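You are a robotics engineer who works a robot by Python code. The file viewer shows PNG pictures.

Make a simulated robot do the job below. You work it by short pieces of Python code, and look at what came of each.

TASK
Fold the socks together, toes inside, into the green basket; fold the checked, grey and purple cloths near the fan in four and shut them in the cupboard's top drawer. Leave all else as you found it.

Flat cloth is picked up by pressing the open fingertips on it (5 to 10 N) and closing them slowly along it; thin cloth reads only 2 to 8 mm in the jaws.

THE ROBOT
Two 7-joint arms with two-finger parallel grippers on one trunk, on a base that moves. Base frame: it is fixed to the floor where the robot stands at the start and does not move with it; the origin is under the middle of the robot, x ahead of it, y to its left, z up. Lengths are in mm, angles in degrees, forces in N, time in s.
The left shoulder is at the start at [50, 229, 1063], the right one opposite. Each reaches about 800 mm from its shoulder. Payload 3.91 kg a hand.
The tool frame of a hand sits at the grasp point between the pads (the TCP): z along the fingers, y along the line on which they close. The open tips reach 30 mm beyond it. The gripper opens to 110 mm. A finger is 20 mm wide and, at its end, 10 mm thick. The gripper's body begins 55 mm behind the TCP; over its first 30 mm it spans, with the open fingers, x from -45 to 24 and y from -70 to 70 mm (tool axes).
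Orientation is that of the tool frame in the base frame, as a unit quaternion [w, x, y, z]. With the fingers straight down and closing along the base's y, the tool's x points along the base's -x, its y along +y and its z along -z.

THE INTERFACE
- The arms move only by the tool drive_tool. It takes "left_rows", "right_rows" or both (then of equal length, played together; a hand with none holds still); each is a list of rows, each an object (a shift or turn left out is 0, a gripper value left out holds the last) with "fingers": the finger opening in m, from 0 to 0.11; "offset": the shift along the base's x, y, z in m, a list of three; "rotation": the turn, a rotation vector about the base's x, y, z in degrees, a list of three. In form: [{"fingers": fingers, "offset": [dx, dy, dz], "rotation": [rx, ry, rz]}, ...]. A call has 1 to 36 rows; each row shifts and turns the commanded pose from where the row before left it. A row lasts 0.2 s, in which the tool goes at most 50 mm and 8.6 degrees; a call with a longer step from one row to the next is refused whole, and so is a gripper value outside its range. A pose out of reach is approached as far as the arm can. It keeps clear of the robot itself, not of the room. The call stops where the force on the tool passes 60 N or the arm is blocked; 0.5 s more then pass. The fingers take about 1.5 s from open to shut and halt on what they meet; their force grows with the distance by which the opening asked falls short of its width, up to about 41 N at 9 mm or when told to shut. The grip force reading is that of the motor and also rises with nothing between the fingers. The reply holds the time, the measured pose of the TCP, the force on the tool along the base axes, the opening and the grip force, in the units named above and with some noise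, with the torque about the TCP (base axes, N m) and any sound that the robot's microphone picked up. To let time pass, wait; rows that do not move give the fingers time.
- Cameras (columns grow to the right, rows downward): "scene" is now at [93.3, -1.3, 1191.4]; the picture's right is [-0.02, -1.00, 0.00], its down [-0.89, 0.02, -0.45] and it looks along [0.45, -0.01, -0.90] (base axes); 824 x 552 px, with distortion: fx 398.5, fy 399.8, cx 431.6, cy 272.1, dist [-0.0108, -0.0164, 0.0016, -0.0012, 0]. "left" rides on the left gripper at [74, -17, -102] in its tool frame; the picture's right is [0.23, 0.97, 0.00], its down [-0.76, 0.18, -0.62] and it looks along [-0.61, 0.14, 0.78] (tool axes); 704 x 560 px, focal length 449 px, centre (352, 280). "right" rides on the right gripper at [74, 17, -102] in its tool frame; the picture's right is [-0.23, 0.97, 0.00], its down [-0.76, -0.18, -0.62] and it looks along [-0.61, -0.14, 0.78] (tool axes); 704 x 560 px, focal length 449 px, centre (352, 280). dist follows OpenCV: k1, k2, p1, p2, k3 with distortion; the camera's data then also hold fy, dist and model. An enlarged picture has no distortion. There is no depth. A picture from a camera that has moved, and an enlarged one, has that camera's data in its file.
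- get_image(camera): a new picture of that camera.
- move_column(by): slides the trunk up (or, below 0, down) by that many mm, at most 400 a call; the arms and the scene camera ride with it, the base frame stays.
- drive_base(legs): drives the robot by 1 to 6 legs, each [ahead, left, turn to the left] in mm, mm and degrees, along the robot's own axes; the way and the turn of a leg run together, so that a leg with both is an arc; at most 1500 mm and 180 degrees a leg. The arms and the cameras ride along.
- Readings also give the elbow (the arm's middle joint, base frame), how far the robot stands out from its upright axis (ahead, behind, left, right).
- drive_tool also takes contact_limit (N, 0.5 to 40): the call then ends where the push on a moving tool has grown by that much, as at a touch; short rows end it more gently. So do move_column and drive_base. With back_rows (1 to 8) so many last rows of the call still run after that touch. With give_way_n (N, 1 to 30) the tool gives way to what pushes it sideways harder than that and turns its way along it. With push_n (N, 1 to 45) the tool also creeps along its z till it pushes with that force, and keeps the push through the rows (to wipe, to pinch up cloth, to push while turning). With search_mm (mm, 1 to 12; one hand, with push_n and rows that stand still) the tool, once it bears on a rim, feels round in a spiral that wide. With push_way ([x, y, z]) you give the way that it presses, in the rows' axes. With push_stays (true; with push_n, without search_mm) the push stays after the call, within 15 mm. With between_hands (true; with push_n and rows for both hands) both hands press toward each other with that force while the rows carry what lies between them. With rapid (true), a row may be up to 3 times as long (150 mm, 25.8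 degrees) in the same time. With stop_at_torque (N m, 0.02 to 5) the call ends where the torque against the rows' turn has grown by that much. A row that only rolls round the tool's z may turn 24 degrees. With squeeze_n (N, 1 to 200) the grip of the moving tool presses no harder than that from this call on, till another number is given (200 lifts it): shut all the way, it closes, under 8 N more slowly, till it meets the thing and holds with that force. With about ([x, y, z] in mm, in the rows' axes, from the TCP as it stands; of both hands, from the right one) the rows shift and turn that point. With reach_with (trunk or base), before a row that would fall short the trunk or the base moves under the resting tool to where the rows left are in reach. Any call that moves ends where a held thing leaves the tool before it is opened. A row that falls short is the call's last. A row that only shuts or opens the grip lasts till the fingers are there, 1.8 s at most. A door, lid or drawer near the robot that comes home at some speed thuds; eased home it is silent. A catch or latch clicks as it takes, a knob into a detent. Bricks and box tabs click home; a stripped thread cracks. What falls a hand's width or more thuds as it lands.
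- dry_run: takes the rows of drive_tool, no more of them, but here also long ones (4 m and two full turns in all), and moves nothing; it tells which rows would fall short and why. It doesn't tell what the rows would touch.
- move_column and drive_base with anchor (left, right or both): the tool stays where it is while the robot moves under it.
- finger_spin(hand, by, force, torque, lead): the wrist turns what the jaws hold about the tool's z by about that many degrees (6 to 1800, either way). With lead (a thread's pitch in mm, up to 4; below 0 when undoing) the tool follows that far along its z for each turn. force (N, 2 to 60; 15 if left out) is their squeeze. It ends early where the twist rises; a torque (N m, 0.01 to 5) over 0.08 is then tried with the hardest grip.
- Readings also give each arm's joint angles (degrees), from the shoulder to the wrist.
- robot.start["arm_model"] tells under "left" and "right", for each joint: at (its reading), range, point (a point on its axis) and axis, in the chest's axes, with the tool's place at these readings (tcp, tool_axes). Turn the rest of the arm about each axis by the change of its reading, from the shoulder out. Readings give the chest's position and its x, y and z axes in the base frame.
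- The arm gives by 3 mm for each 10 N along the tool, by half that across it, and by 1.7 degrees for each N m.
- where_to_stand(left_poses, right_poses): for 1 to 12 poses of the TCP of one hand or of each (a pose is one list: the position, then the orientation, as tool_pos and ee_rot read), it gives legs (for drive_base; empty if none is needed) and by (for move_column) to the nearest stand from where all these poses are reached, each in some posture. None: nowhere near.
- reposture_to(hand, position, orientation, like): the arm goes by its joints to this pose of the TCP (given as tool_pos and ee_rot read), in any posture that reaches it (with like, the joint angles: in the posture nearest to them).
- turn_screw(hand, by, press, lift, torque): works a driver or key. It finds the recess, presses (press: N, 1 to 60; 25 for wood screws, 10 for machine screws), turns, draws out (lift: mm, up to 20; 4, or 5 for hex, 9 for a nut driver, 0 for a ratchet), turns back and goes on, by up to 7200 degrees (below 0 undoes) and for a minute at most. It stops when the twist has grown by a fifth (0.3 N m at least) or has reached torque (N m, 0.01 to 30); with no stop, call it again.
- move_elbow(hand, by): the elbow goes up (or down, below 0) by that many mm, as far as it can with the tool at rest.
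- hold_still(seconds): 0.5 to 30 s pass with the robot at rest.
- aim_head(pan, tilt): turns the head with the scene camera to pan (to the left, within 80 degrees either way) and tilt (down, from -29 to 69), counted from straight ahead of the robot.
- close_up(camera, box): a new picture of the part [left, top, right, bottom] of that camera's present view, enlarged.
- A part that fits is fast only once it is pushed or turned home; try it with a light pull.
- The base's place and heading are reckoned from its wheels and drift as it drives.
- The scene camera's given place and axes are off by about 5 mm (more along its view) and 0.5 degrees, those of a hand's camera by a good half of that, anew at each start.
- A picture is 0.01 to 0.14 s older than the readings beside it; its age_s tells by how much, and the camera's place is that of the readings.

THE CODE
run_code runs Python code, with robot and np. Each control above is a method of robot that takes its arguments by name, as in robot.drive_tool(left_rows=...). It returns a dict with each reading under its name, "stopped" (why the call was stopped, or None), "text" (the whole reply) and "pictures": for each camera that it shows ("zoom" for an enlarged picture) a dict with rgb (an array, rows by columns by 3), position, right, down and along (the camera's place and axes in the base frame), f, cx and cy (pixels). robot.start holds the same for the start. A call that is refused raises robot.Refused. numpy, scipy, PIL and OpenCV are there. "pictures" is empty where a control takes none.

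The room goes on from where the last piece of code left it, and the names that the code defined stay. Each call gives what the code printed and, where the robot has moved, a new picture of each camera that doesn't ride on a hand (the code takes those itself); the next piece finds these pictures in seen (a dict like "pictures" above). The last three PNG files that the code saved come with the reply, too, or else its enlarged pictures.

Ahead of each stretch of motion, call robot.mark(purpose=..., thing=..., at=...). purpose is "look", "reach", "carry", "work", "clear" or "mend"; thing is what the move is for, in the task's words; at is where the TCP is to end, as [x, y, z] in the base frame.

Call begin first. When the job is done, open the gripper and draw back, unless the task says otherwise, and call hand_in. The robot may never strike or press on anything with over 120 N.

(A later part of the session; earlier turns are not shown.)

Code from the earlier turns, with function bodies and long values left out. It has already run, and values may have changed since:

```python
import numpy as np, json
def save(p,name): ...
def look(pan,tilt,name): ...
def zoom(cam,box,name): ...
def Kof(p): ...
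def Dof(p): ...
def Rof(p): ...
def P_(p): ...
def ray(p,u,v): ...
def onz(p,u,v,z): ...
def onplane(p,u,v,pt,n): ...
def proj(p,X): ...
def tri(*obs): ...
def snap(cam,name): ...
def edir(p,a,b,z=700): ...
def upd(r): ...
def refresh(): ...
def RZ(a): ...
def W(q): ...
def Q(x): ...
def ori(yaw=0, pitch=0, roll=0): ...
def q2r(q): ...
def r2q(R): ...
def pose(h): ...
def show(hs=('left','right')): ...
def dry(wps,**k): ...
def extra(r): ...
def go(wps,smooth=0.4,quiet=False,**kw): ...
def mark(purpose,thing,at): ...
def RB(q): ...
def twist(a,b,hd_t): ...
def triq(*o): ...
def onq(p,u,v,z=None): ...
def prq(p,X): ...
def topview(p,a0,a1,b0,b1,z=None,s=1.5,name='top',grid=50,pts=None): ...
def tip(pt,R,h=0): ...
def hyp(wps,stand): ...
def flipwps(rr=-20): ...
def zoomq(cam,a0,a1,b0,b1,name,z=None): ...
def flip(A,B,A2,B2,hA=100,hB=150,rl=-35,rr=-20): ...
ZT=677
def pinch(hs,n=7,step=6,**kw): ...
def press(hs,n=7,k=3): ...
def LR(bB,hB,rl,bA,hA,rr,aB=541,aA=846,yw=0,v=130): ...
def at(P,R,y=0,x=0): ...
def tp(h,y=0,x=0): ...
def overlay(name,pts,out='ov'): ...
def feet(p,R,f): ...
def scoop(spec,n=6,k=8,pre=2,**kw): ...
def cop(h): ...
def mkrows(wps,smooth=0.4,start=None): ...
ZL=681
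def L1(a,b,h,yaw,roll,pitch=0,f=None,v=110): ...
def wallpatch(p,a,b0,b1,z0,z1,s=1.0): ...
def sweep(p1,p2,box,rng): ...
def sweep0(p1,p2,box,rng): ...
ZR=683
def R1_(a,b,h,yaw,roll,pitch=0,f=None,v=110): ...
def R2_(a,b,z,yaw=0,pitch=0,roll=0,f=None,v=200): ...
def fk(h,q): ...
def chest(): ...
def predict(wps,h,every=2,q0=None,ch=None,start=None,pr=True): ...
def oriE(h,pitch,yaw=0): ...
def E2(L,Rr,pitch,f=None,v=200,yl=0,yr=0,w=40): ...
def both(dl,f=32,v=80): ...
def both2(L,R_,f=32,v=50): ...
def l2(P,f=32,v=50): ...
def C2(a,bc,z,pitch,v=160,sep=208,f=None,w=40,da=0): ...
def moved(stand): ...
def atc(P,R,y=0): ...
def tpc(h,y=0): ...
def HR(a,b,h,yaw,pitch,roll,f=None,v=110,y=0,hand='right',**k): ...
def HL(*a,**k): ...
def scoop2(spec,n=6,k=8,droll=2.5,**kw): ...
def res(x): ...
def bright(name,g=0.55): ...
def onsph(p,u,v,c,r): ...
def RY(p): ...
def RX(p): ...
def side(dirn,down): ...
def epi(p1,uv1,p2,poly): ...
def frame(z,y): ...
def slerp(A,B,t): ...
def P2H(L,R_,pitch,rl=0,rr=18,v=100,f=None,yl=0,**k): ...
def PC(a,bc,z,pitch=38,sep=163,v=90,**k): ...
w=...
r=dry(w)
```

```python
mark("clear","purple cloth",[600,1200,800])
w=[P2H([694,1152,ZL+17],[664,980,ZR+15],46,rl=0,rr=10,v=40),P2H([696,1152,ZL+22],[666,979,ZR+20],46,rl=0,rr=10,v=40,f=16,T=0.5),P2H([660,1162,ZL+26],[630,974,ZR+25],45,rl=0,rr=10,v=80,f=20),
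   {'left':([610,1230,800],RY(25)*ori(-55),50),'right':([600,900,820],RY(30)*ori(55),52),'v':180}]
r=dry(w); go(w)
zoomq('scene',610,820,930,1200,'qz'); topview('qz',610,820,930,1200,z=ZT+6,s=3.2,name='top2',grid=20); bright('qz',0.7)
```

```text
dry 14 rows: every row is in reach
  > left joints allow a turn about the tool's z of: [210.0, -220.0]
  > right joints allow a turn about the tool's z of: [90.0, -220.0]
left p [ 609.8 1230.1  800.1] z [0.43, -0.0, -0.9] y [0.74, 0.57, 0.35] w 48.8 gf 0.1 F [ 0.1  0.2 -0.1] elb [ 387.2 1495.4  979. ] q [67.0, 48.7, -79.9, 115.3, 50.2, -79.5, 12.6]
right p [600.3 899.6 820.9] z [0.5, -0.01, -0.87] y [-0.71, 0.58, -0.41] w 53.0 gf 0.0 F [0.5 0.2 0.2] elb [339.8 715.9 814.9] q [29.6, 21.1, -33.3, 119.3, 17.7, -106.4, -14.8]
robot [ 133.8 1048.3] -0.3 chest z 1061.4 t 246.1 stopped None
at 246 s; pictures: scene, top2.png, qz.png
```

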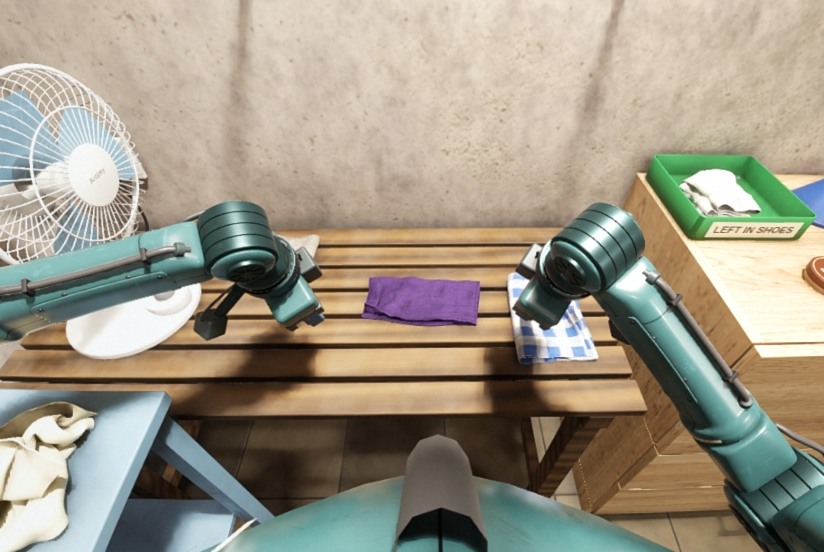

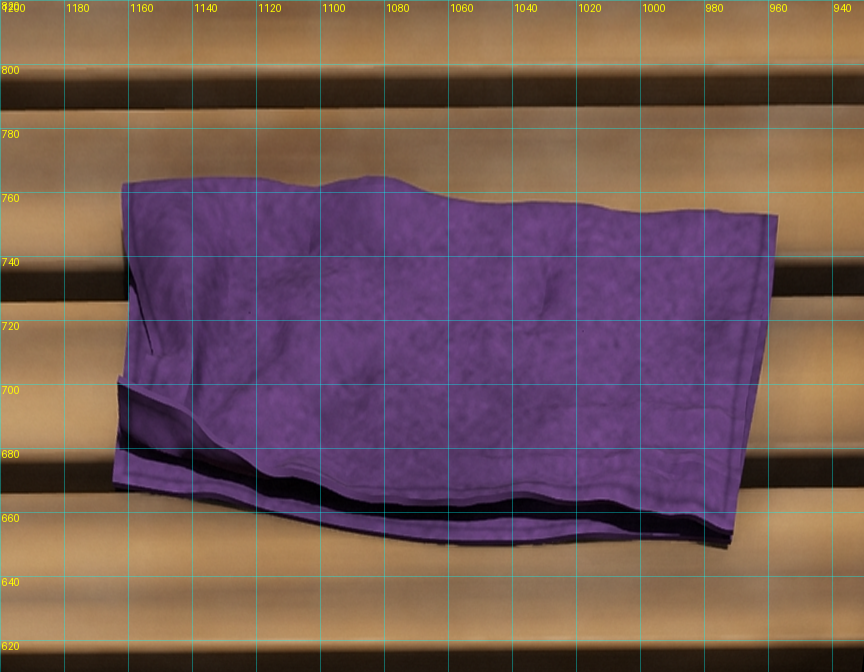

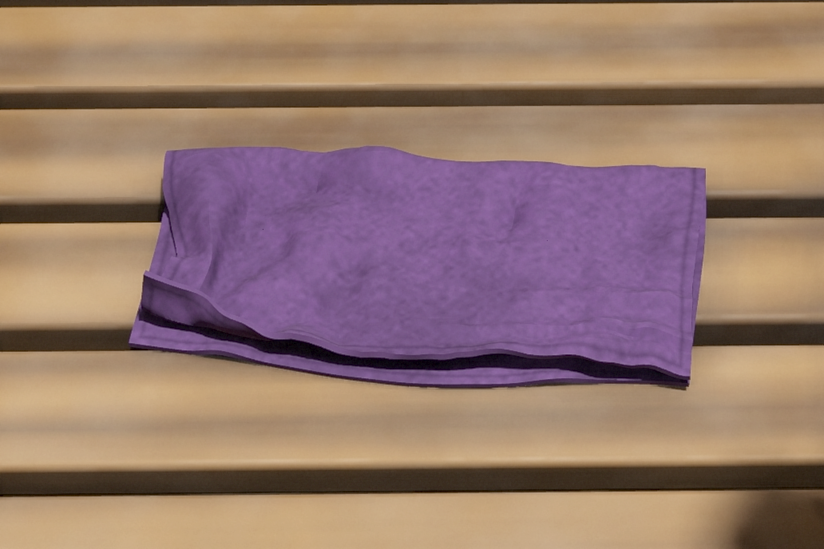

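```python
w=[HR(680,1085,75,8,22,-2,46,v=200,y=-23)|{'left':([610,1330,815],ori(0,20),44)},HR(699,1120,22,-3,20,-3,46,v=120,y=-23)]
w2=[HR(699,1120,4,-3,20,-3,y=-23),HR(699,1110,40,-3,20,0),HR(695,1065,60,-3,20,10),HR(692,1012,20,-3,20,28)]
r=dry(w+w2)
if 'every row' in r['text']:
    mark("reach","purple cloth",w2[0]['right'][0]); go(w); snap('right','jr'); overlay('jr',feet(*w2[0]['right'][:2],46)); snap('left','pl0')
    topview('jr',650,790,1070,1200,z=ZR+4,s=4.5,name='top2',grid=10)
```

```text
dry 22 rows: every row is in reach
  > left joints allow a turn about the tool's z of: [220.0, -160.0]
  > right joints allow a turn about the tool's z of: [120.0, -240.0]
left p [ 610.4 1329.4  815.3] z [0.34, -0.0, -0.94] y [-0.0, 1.0, -0.0] w 45.8 gf 0.1 F [-0.1 -0.  -0.4] elb [ 330.9 1541.   991. ] q [61.6, 61.9, -68.3, 112.6, 61.6, -78.2, 49.7]
right p [ 696.7 1144.9  734.8] z [0.34, -0.06, -0.94] y [0.04, 1.0, -0.05] w 47.0 gf 0.0 F [0.2 0.1 0.2] elb [449.5 919.1 941. ] q [64.8, -15.6, -74.0, 42.7, 38.4, -78.7, 60.1]
robot [ 133.8 1048.3] -0.3 chest z 1061.2 t 250.1 stopped None
at 250 s; pictures: scene, ov.png, pl0.png, top2.png
```

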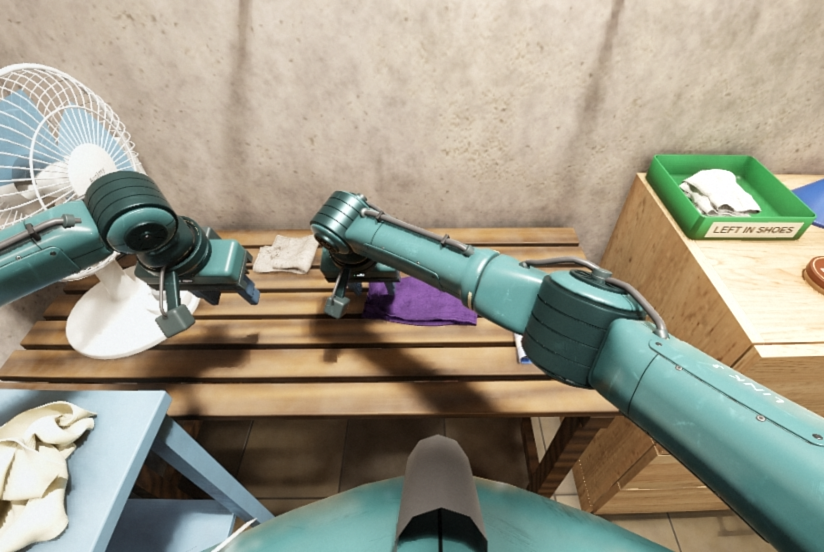

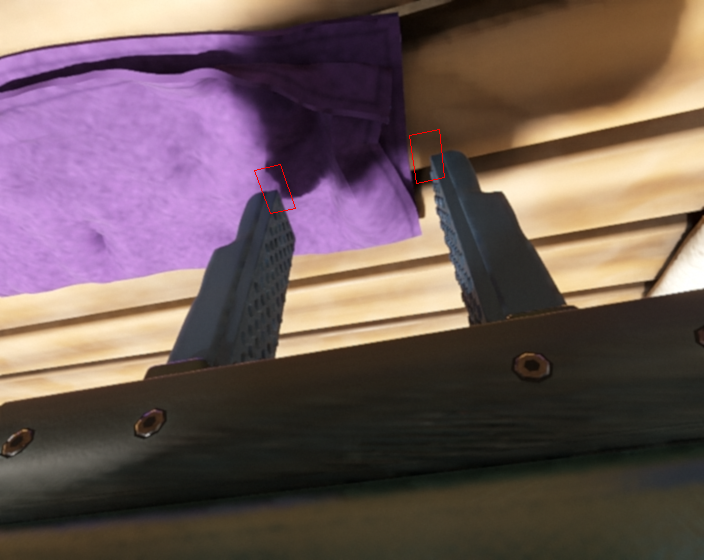

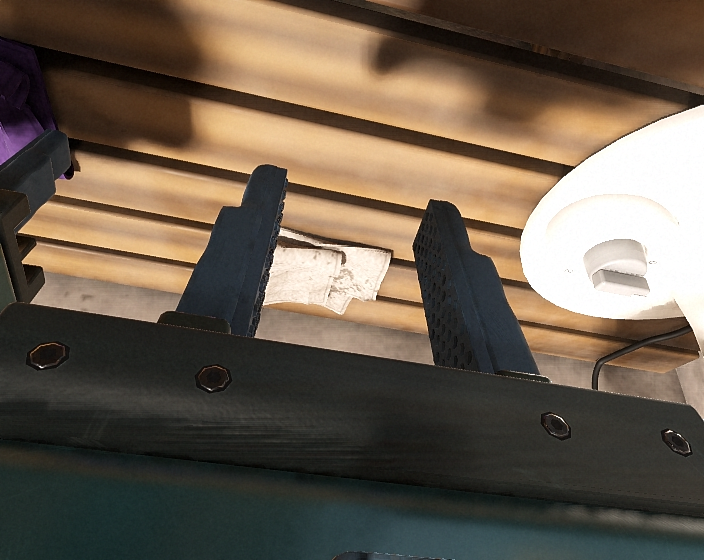

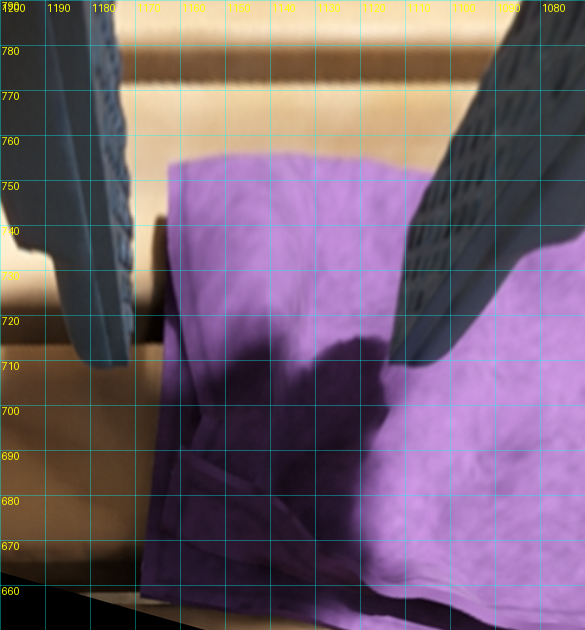

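```python
go([HR(696,1124,5,-3,20,-3,v=70,y=-23)])
r=press(['right'],6,2); print(tpc('right',-23),tpc('right',33),cop('right'))
mark("work","purple cloth",HR(692,1002,20,-3,20,28)['right'][0])
scoop2({'right':-1},k=7); snap('right','jr'); snap('left','jl'); bright('jr',0.7)
```

```text
> right joints allow a turn about the tool's z of: [110.0, -240.0]
right p [ 695.4 1148.4  717.4] z [0.34, -0.06, -0.94] y [0.06, 1.0, -0.05] w 47.0 gf 0.1 F [0.2 0.2 0.1] elb [444.3 929.2 937.1] q [63.5, -17.6, -74.5, 38.6, 37.4, -76.2, 60.1]
robot [ 133.8 1048.3] -0.3 chest z 1061.2 t 251.3 stopped None
  > right joints allow a turn about the tool's z of: [110.0, -240.0]
right p [ 695.5 1148.7  715.8] z [0.34, -0.06, -0.94] y [0.06, 1.0, -0.05] w 47.0 gf 0.0 F [-0.8 -1.   5.7] elb [442.8 931.1 936.9] q [63.4, -17.9, -74.5, 38.0, 37.3, -75.7, 60.0]
robot [ 133.8 1048.3] -0.3 chest z 1061.7 t 252.0 stopped None
[ 696.9 1124.1  686. ] [ 700.  1180.   683.3] [20.4  1.1 24.5]
  > right joints allow a turn about the tool's z of: [120.0, -240.0]
right p [ 693.8 1129.5  716.3] z [0.34, -0.11, -0.93] y [0.05, 0.99, -0.09] w 8.8 gf 6.1 F [-0.   2.6  7.2] elb [447.8 912.5 931. ] q [62.8, -14.2, -75.2, 43.7, 36.1, -79.1, 60.8]
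robot [ 133.8 1048.3] -0.2 chest z 1061.6 t 254.1 stopped None
at 254 s; pictures: scene, jl.png, jr.png
```

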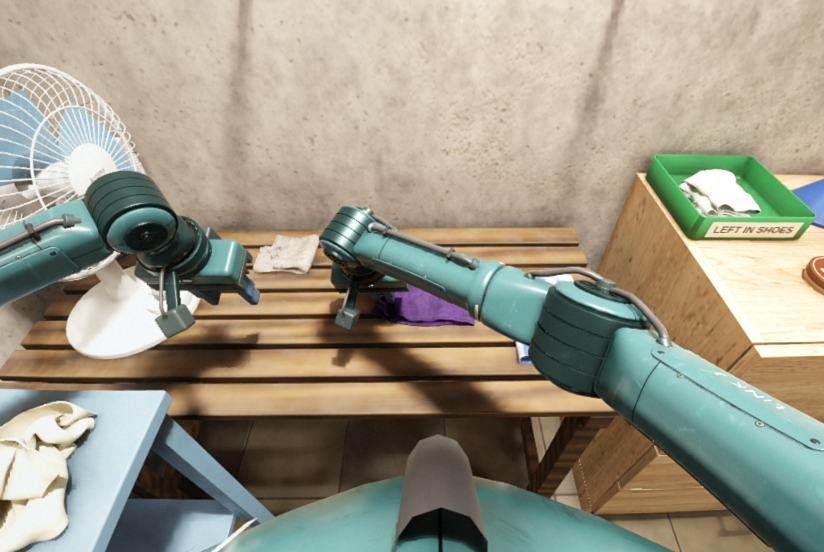

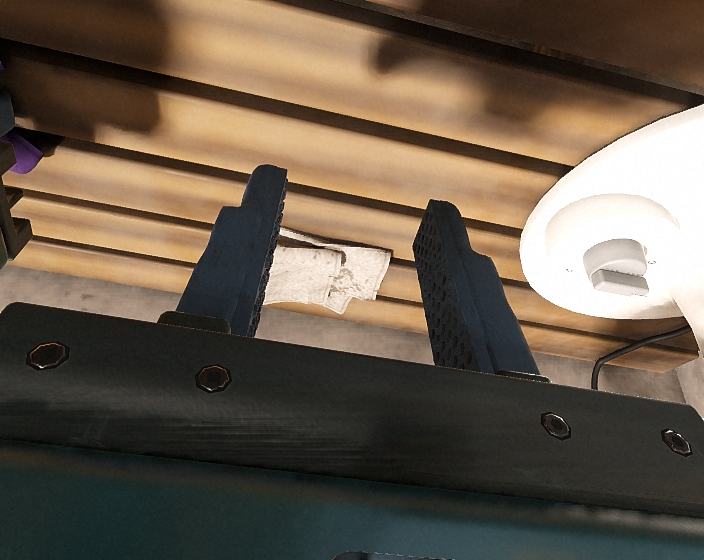

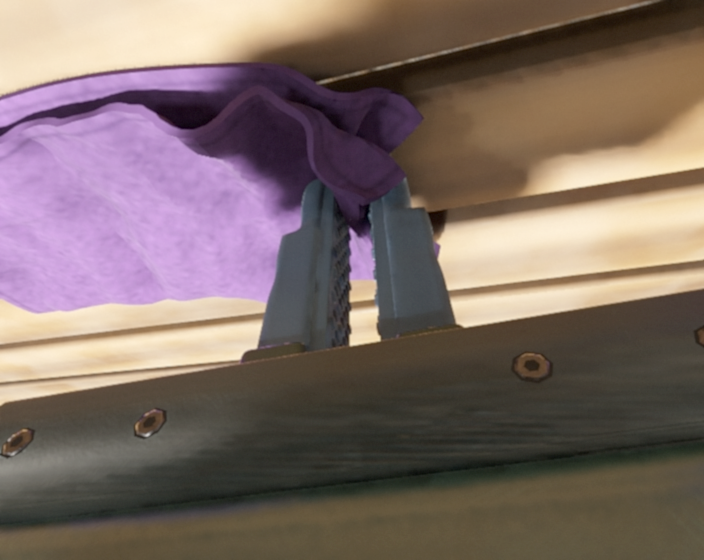

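```python
w=[HR(696,1126,12,-3,20,-4,v=25),HR(696,1116,40,-3,20,2,v=80),HR(694,1085,60,-3,20,10,v=80),HR(692,1048,60,-3,20,19,v=80),HR(690,1020,42,-3,20,27,v=80),HR(689,1008,21,-3,20,32,v=60)]
r=dry(w)
if 'every row' in r['text']:
    go(w); snap('right','jr'); zoomq('scene',610,820,900,1150,'qz'); bright('jr',0.7); bright('qz',0.7)
```

```text
dry 16 rows: every row is in reach
  > right joints allow a turn about the tool's z of: [150.0, -240.0]
  !! right off by 4.7 mm 0.4 deg
right p [685.9 989.  726.5] z [0.36, 0.48, -0.8] y [0.05, 0.85, 0.53] w 4.5 gf 33.7 F [0.2 0.  0.6] elb [390.9 700.9 865.1] q [44.7, 25.2, -55.1, 84.3, 54.9, -59.0, 51.4]
robot [ 133.8 1048.3] -0.3 chest z 1061.6 t 257.6 stopped None
at 258 s; pictures: scene, jr.png, qz.png
```

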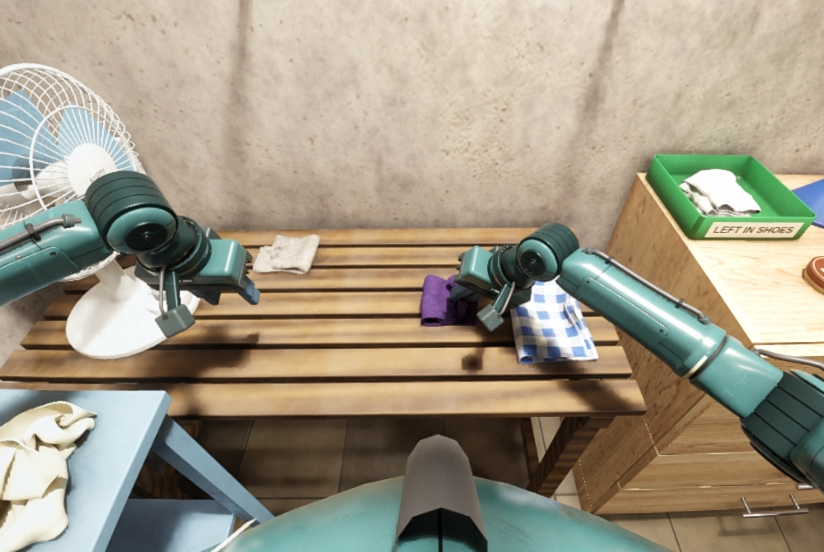

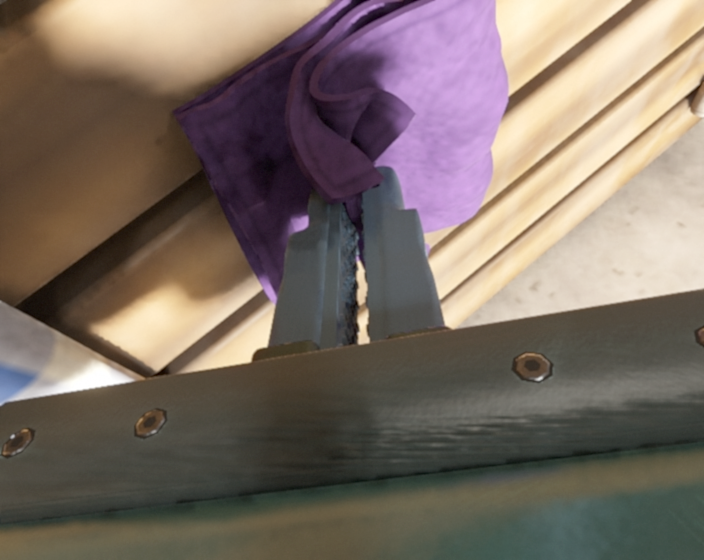

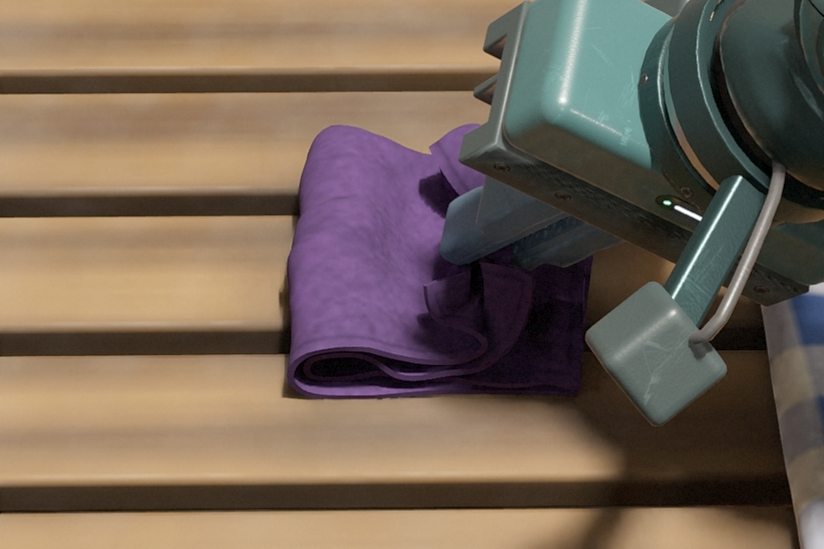

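```python
w=[HR(688,1006,16,-3,20,32,v=40),HR(688,996,15,-3,20,25,f=22,v=40,T=0.5),HR(686,957,12,-3,20,8,f=24,v=50),HR(680,955,60,-3,20,4,f=40,v=120),HR(600,900,135,10,25,0,f=46,v=170)]
r=dry(w)
if 'every row' in r['text']:
    mark("clear","purple cloth",w[-1]['right'][0]); go(w); zoomq('scene',620,790,930,1110,'qz'); topview('qz',620,790,930,1110,z=ZT+8,s=4,name='top2',grid=20); bright('qz',0.7)
```

```text
dry 14 rows: every row is in reach
  > right joints allow a turn about the tool's z of: [140.0, -240.0]
right p [594.2 899.2 848.9] z [0.41, 0.07, -0.91] y [-0.17, 0.99, 0.0] w 44.0 gf 0.0 F [0.3 0.1 0.1] elb [390.3 625.3 937. ] q [56.9, 41.5, -59.3, 119.3, 50.8, -93.5, 54.3]
robot [ 133.8 1048.3] -0.3 chest z 1061.3 t 260.8 stopped None
at 261 s; pictures: scene, top2.png, qz.png
```

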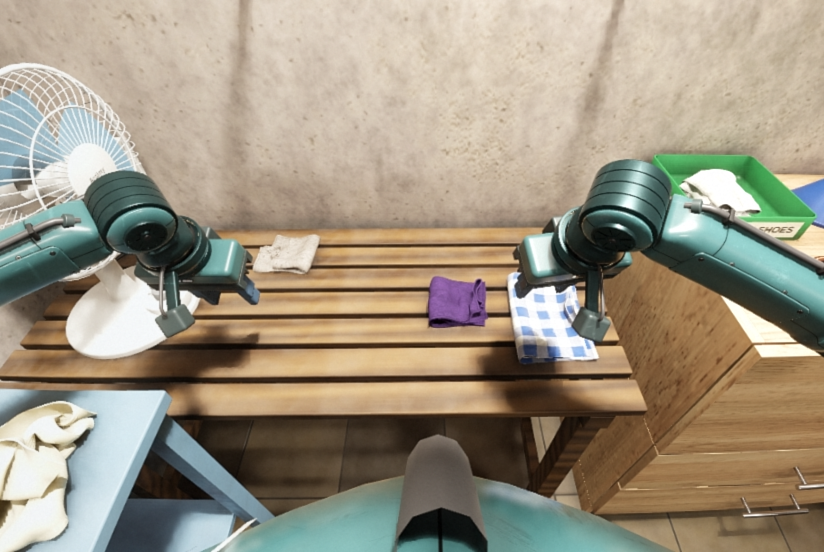

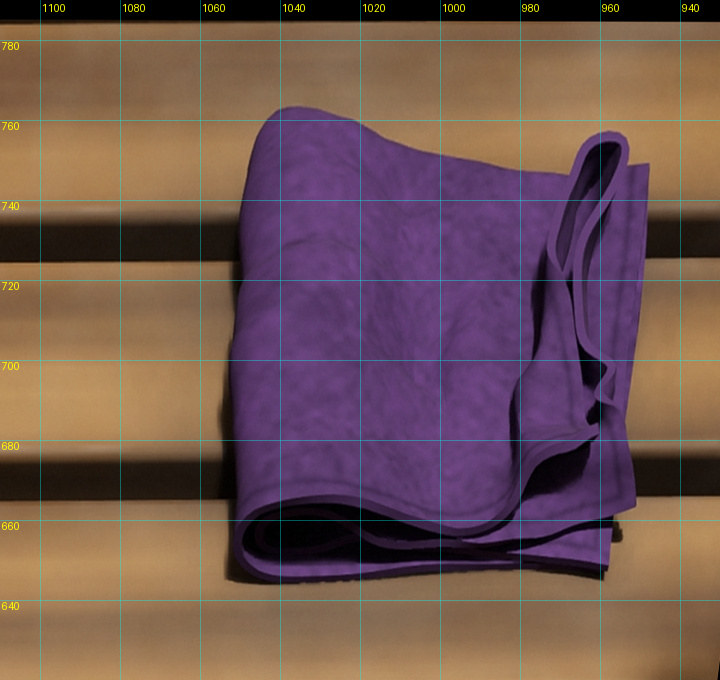

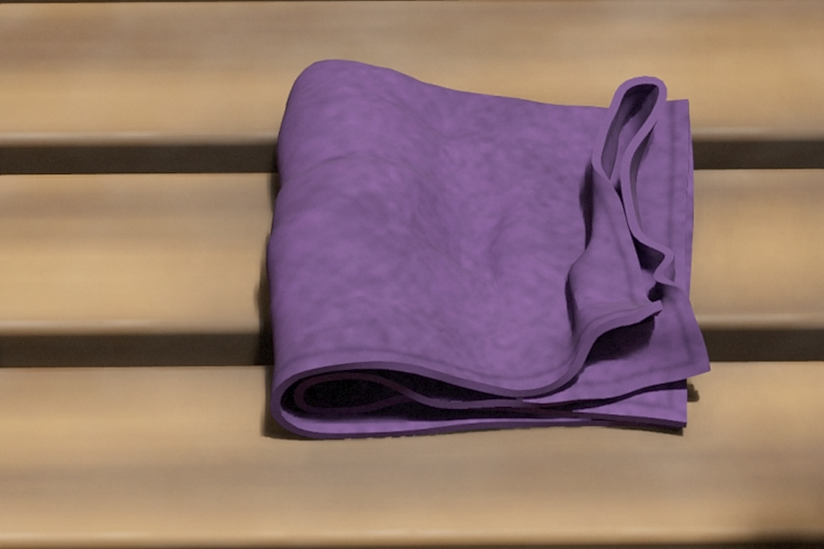

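```python
stand=(235,1050,0); st,ch=moved(stand)
Rg=ori(-90,0,0)
w=[{'left':(at([790,1320,770],ori(-60,0,0)),ori(-60,0,0),40)},{'left':(at([833,1350,735],Rg),Rg,38)},{'left':(at([833,1387,705],Rg),Rg,38)},{'left':(at([833,1387,682],Rg),Rg,38)}]
dry(hyp(w,stand)); out=predict(w,'left',2,ch=ch,start=st)
def fan_dist(P):
    d=np.array(P)-[694,1522,947]; rad=np.hypot(d[0],d[2]); 
    rr=np.linspace(0,132,30); bb=-45*np.sqrt(np.clip(1-(rr/132)**2,0,1))
    return np.min(np.hypot(rad-rr,d[1]-bb))
for p,el,wr,q in out[::2]: print(round(min(fan_dist(el*(1-t)+wr*t) for t in np.linspace(0,1,15))),end=' ')
```

```text
dry 17 rows: every row is in reach
l 0 tcp [ 712. 1333.  815.] elb [ 432. 1542.  991.] wr [ 649. 1335.  994.] q [ 62.  62. -68. 112.  62. -78.  47.] err 0
l 2 tcp [ 728. 1331.  812.] elb [ 448. 1532.  990.] wr [ 677. 1337.  995.] q [ 64.  58. -69. 105.  67. -79.  32.] err 0
l 4 tcp [ 746. 1328.  808.] elb [ 469. 1517.  989.] wr [ 710. 1336.  995.] q [ 67.  54. -71.  97.  72. -82.  14.] err 0
l 6 tcp [ 764. 1324.  805.] elb [ 492. 1498.  990.] wr [ 743. 1332.  994.] q [ 69.  48. -72.  88.  75. -85.  -3.] err 0
l 8 tcp [ 782. 1321.  801.] elb [ 515. 1474.  992.] wr [ 776. 1325.  991.] q [ 72.  43. -74.  78.  76. -89. -20.] err 0
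l 10 tcp [ 801. 1328.  791.] elb [ 529. 1456.  993.] wr [ 801. 1328.  981.] q [ 73.  38. -76.  69.  77. -89. -39.] err 0
l 12 tcp [ 822. 1342.  774.] elb [ 539. 1441.  990.] wr [ 822. 1342.  964.] q [ 73.  35. -77.  59.  77. -86. -59.] err 0
l 14 tcp [ 833. 1373.  742.] elb [ 542. 1431.  980.] wr [ 833. 1373.  932.] q [ 72.  33. -78.  49.  77. -82. -75.] err 0
l 16 tcp [ 833. 1387.  712.] elb [ 542. 1424.  968.] wr [ 833. 1387.  902.] q [ 69.  32. -78.  43.  77. -78. -79.] err 0
74 64 56 54 58 64 69 69 69
at 261 s; pictures: scene
```

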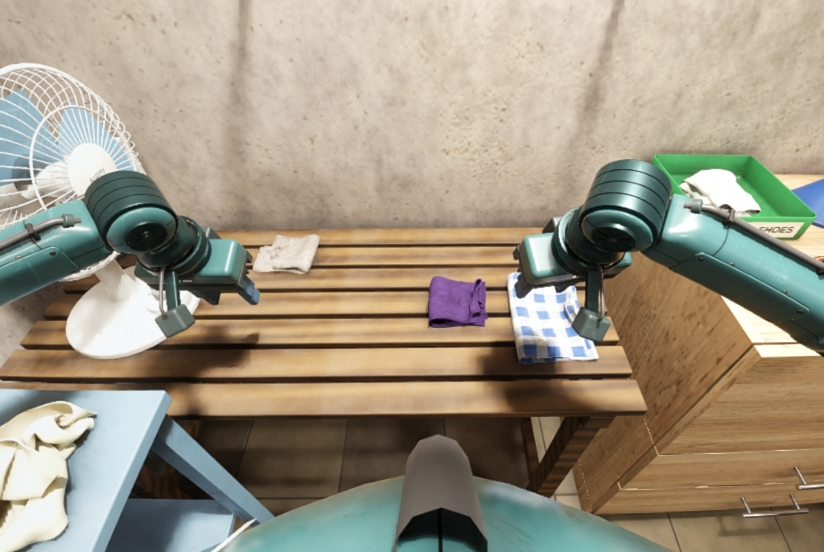

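```python
w=[HL(760,1340,70,0,30,0,36,v=180),HL(805,1345,18,0,35,1,36,v=100)]
w2=[HL(805,1345,8,0,35,1),HL(660,1245,8,0,35,1)]
dry(w+w2); out=predict(w+w2,'left',3,pr=False)
print([round(min(fan_dist(el*(1-t)+wr*t) for t in np.linspace(0,1,15))) for p,el,wr,q in out],[round(el[2]) for p,el,wr,q in out])
mark("reach","grey cloth",w2[0]['left'][0]); go(w); snap('left','jl'); overlay('jl',feet(*w2[0]['left'][:2],36))
```

```text
dry 18 rows: every row is in reach
[142, 132, 119, 110, 105, 103, 104, 107, 111, 118, 126, 135, 144, 154, 164, 173, 180, 183] [989, 983, 976, 970, 964, 957, 950, 943, 938, 934, 932, 930, 928, 925, 922, 919, 916, 915]
  > left joints allow a turn about the tool's z of: [220.0, -210.0]
left p [ 793.8 1344.1  728.6] z [0.57, 0.02, -0.82] y [0.0, 1.0, 0.02] w 35.8 gf 0.0 F [-0.1  0.3  0.1] elb [ 410.8 1450.4  939.9] q [60.3, 37.7, -70.4, 64.9, 49.4, -50.5, 33.1]
robot [ 133.8 1048.3] -0.3 chest z 1061.1 t 263.3 stopped None
at 263 s; pictures: scene, jl.png, ov.png
```

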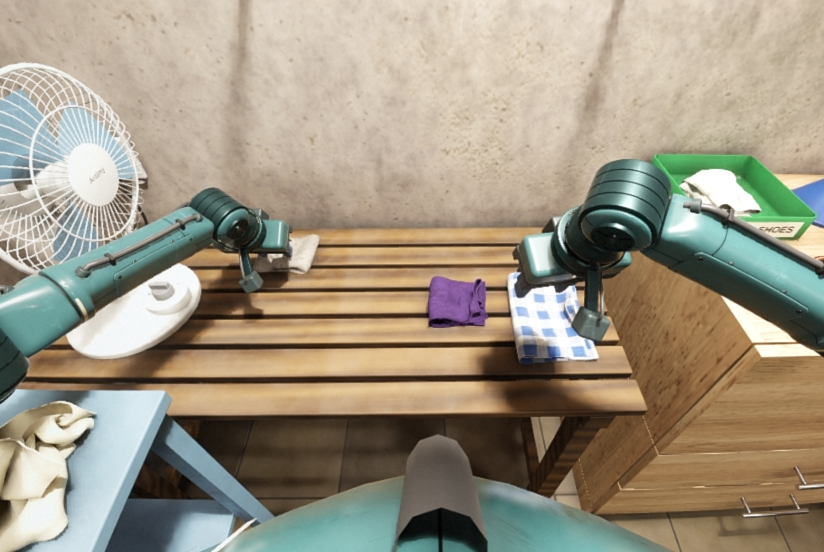

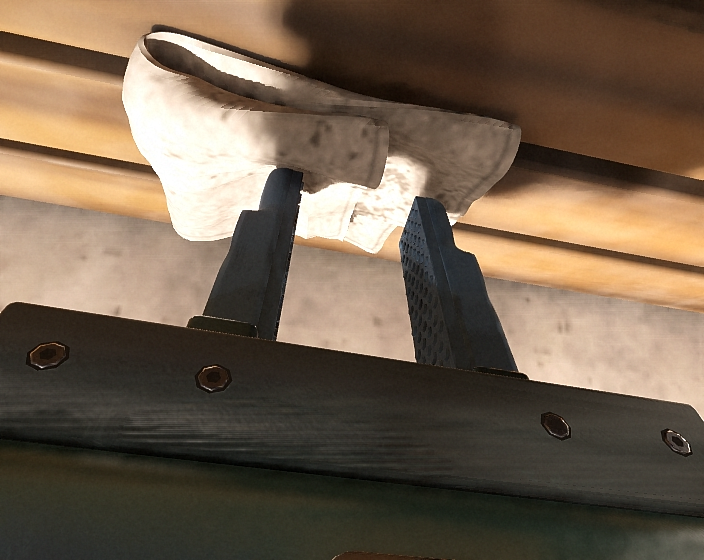

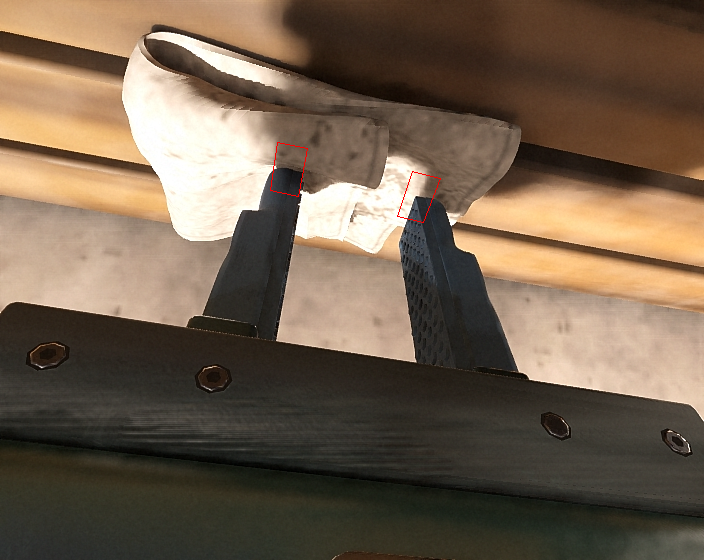

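```python
go([HL(805,1345,9,0,35,-3,v=50)])
r=press(['left'],3,2); print(tpc('left'),cop('left'))
p,R=pose('left')
mark("carry","grey cloth",p+[-150,-100,0])
go([{'left':(p+[-150,-100,0],),'v':80}],push_n=3,push_way=[0,0,-1])
p,R=pose('left'); Rg=ori(-90,0,0)
w=[{'left':(p+[-5,0,40],),'v':120},{'left':(at([675,1275,ZL+62],ori(-80,0,0)),ori(-80,0,0),40),'v':150,'w':42}]
r=dry(w)
if 'every row' in r['text']:
    mark("reach","grey cloth",w[-1]['left'][0]); go(w); snap('left','jl'); topview('jl',600,780,1150,1330,z=ZL+4,s=4.5,name='top2',grid=10); zoomq('scene',600,780,1150,1330,'qz')
```

```text
> left joints allow a turn about the tool's z of: [220.0, -230.0]
left p [ 794.8 1347.   719.9] z [0.58, -0.04, -0.81] y [-0.01, 1.0, -0.05] w 35.8 gf 0.0 F [0.  0.3 1.5] elb [ 406.6 1451.3  934.1] q [58.7, 38.0, -68.8, 63.2, 53.0, -47.0, 31.1]
robot [ 133.8 1048.3] -0.3 chest z 1061.2 t 264.2 stopped None
  > left joints allow a turn about the tool's z of: [220.0, -230.0]
left p [ 794.9 1346.9  719.5] z [0.58, -0.04, -0.81] y [-0.01, 1.0, -0.05] w 35.8 gf 0.0 F [0.1 0.5 3.3] elb [ 406.6 1451.3  934.1] q [58.7, 37.9, -68.8, 63.1, 52.9, -46.9, 31.0]
robot [ 133.8 1048.3] -0.3 chest z 1061.2 t 264.9 stopped None
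[ 805.7 1345.5  690.4] [ 12.1 -11.   28.9]
  > left joints allow a turn about the tool's z of: [290.0, -170.0]
left p [ 645.9 1248.5  717.9] z [0.58, -0.04, -0.81] y [-0.0, 1.0, -0.05] w 35.8 gf 0.0 F [1.7 1.3 3.7] elb [ 351.1 1489.   907.8] q [45.5, 46.8, -69.0, 105.7, 28.2, -64.5, 64.2]
robot [ 133.8 1048.3] -0.3 chest z 1061.2 t 268.0 stopped None
dry 15 rows: every row is in reach
  > left joints allow a turn about the tool's z of: [130.0, -230.0]
left p [ 674.7 1274.3  771.7] z [-0.01, 0.0, -1.0] y [0.98, 0.17, -0.01] w 38.8 gf 0.1 F [-0.   0.2  0. ] elb [ 431.1 1446.   980.8] q [71.0, 37.0, -77.6, 77.0, 75.2, -87.7, -41.2]
robot [ 133.8 1048.3] -0.3 chest z 1061.2 t 271.4 stopped None
at 271 s; pictures: scene, jl.png, top2.png, qz.png
```

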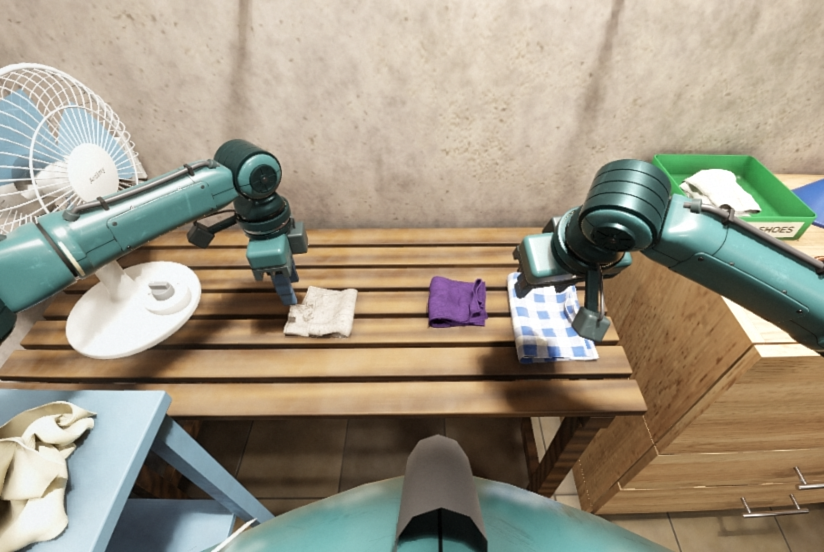

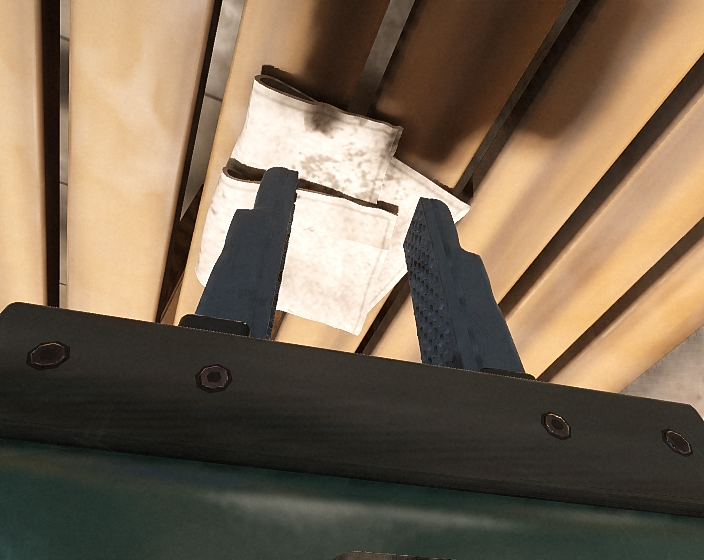

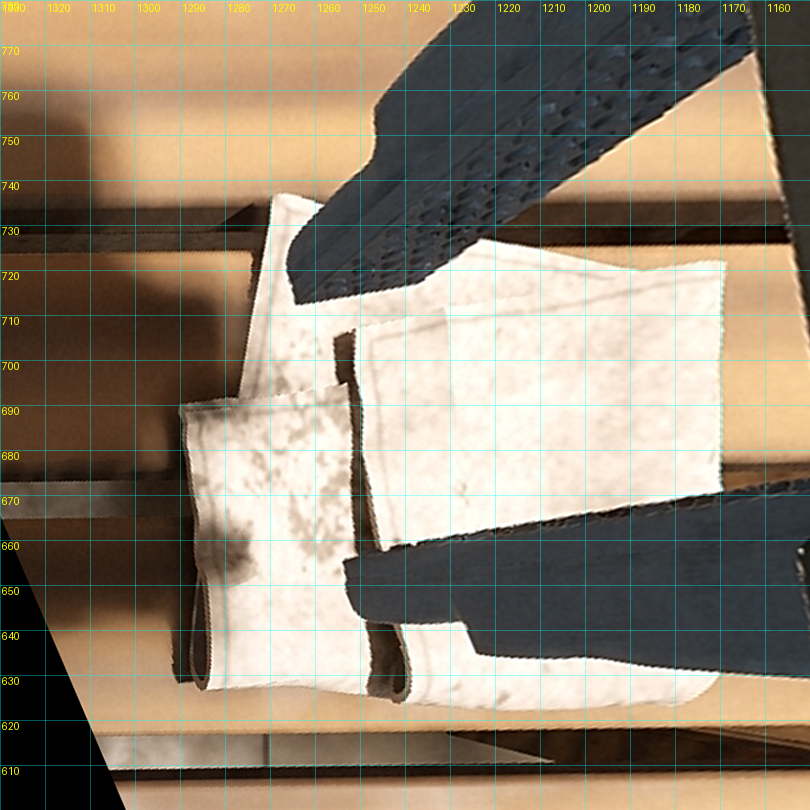

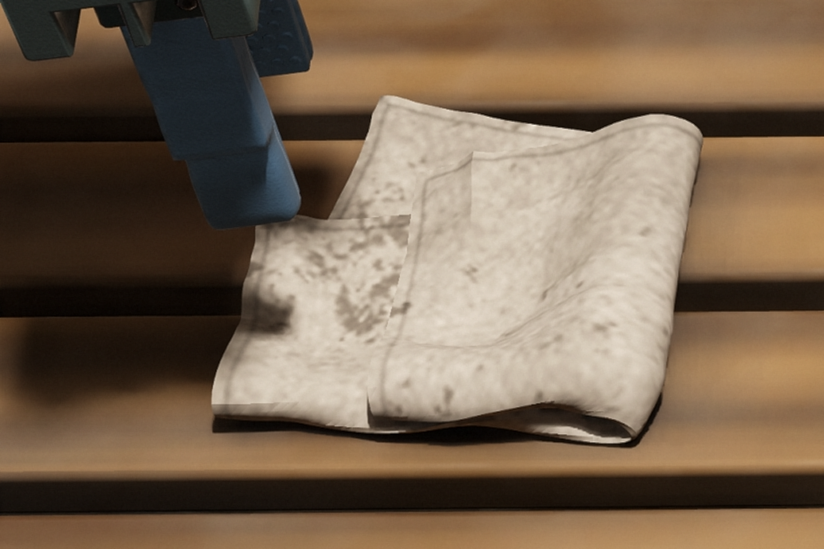

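```python
w=[HL(741,1266,25,-95,0,-2,38,v=120,y=19),HL(741,1266,5,-95,0,-2,38,v=60,y=19)]
mark("reach","grey cloth",w[-1]['left'][0]); go(w)
r=press(['left'],5,2); print(tp('left',19),tp('left',-19),cop('left')); zoom('left',[220,80,520,320],'jlz')
```

```text
> left joints allow a turn about the tool's z of: [100.0, -240.0]
left p [ 722.7 1267.4  716.8] z [-0.03, 0.0, -1.0] y [1.0, -0.08, -0.03] w 38.8 gf 0.1 F [-0.1  0.2  2. ] elb [ 458.1 1384.4  963. ] q [69.5, 24.1, -79.0, 51.3, 74.6, -82.0, -67.8]
robot [ 133.8 1048.3] -0.3 chest z 1061.3 t 273.1 stopped None
  > left joints allow a turn about the tool's z of: [100.0, -240.0]
left p [ 722.7 1267.3  716.5] z [-0.03, 0.0, -1.0] y [1.0, -0.08, -0.03] w 38.8 gf 0.6 F [0.1 0.  4.2] elb [ 458.2 1383.6  963. ] q [69.5, 24.0, -78.9, 51.0, 74.6, -82.1, -68.0]
robot [ 133.8 1048.3] -0.3 chest z 1061.2 t 273.9 stopped None
[ 740.6 1265.9  685.9] [ 702.8 1269.   687.2] [ -3.7 -45.7  31.6]
at 274 s; pictures: scene, jlz.png
```

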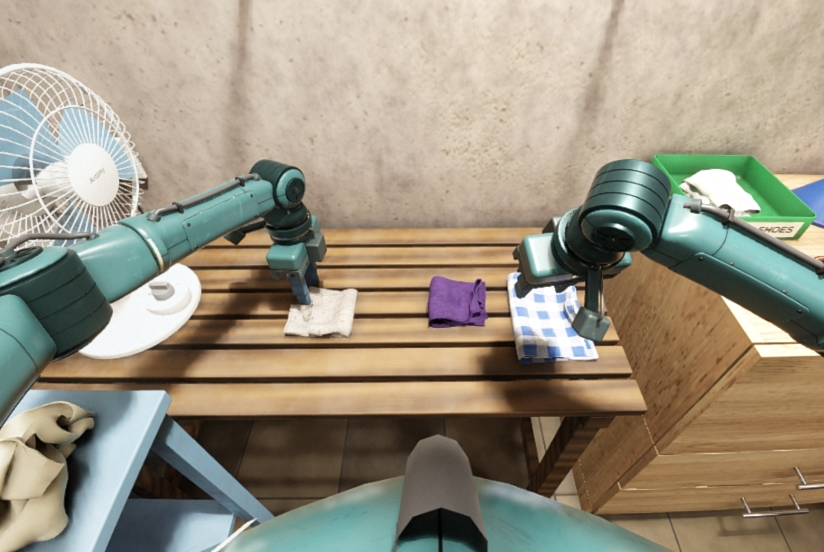

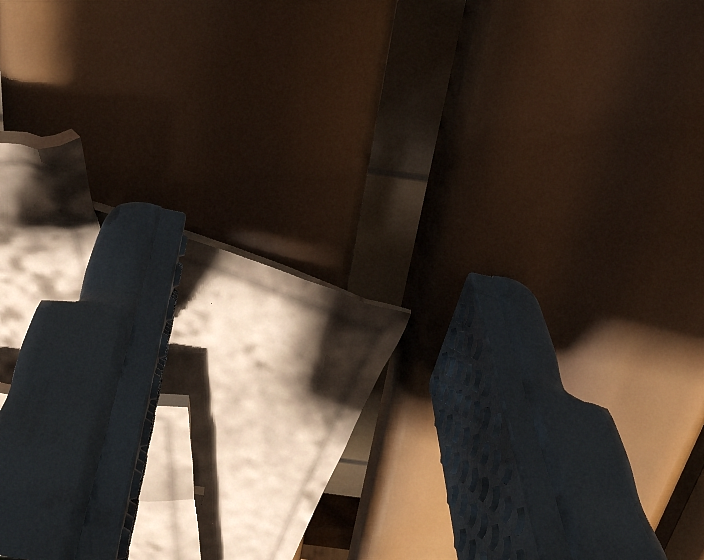

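```python
N=tp('left',-19); R5=ori(-95,0,-4.5)
go([{'left':(at(N,R5,-19),R5),'T':0.2}],smooth=0.2,push_n=5,push_way=[0,0,-1]); print(tp('left',19),tp('left',-19),cop('left'))
mark("work","grey cloth",tp('left',19))
scoop2({'left':1},n=5,k=7,droll=0); zoom('left',[220,80,520,320],'jlz'); zoomq('scene',620,800,1150,1330,'qz')
```

```text
> left joints allow a turn about the tool's z of: [100.0, -250.0]
left p [ 723.9 1267.4  717. ] z [-0.07, 0.01, -1.0] y [0.99, -0.09, -0.07] w 38.5 gf 0.0 F [-2.5  0.1  6.9] elb [ 462.8 1371.1  964. ] q [70.1, 21.6, -78.9, 46.4, 75.4, -83.9, -70.6]
robot [ 133.8 1048.3] -0.2 chest z 1061.3 t 274.7 stopped None
[ 740.6 1266.   685.7] [ 702.9 1269.4  688.5] [-1.1 33.  27.6]
  > left joints allow a turn about the tool's z of: [90.0, -250.0]
left p [ 738.3 1266.   715.5] z [-0.1, 0.01, -1.0] y [0.99, -0.09, -0.1] w 2.5 gf 40.8 F [-13.5   0.2   5.6] elb [ 474.  1337.5  967.9] q [71.5, 15.1, -78.5, 33.5, 75.8, -84.3, -77.0]
robot [ 133.7 1048.4] -0.2 chest z 1061.2 t 276.8 stopped None
at 277 s; pictures: scene, jlz.png, qz.png
```

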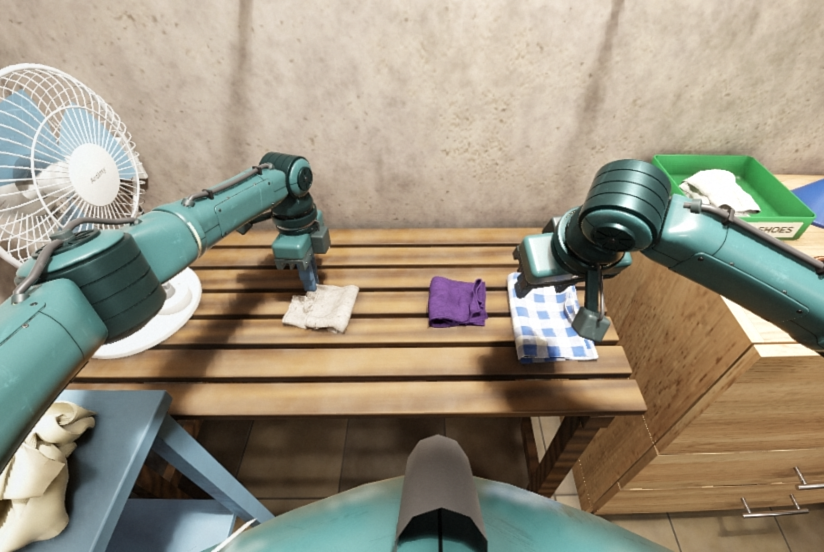

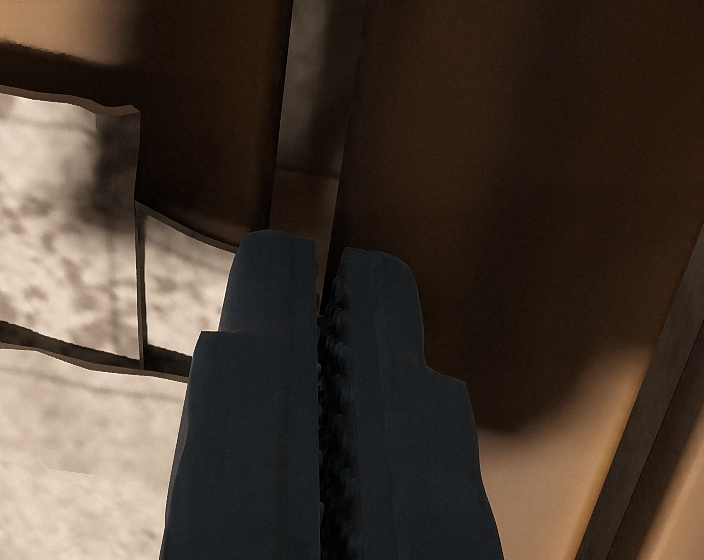

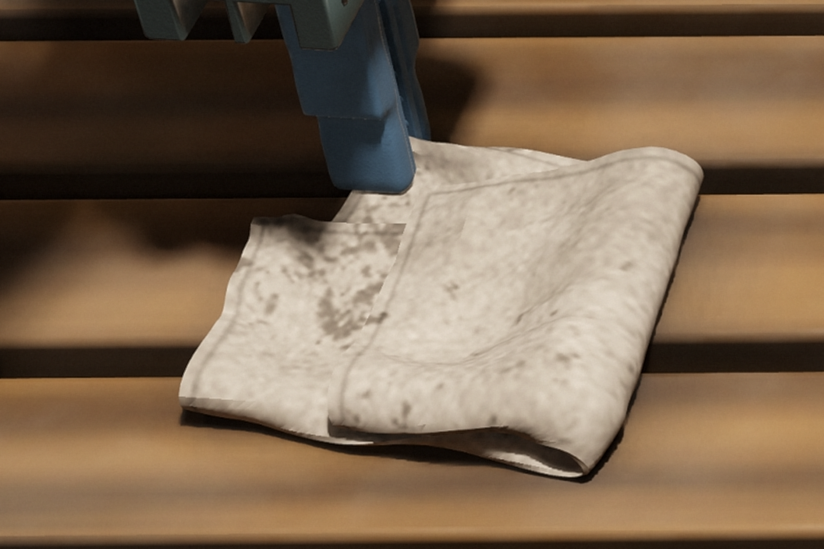

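```python
p,R=pose('left')
go([{'left':(p+[-3,0,6],),'v':30},{'left':(p+[-8,0,35],),'v':70}]); zoom('left',[220,80,520,320],'jlz'); zoomq('scene',620,820,1150,1330,'qz')
```

```text
> left joints allow a turn about the tool's z of: [100.0, -250.0]
  !! left off by 4.7 mm 1.2 deg
left p [ 734.9 1265.7  749.7] z [-0.08, 0.01, -1.0] y [0.99, -0.09, -0.08] w 2.5 gf 40.9 F [-0.3  0.3 -0.2] elb [ 470.1 1365.5  978.9] q [73.1, 20.5, -77.3, 44.7, 75.6, -87.7, -71.6]
robot [ 133.8 1048.3] -0.3 chest z 1061.1 t 278.3 stopped None
at 278 s; pictures: scene, jlz.png, qz.png
```

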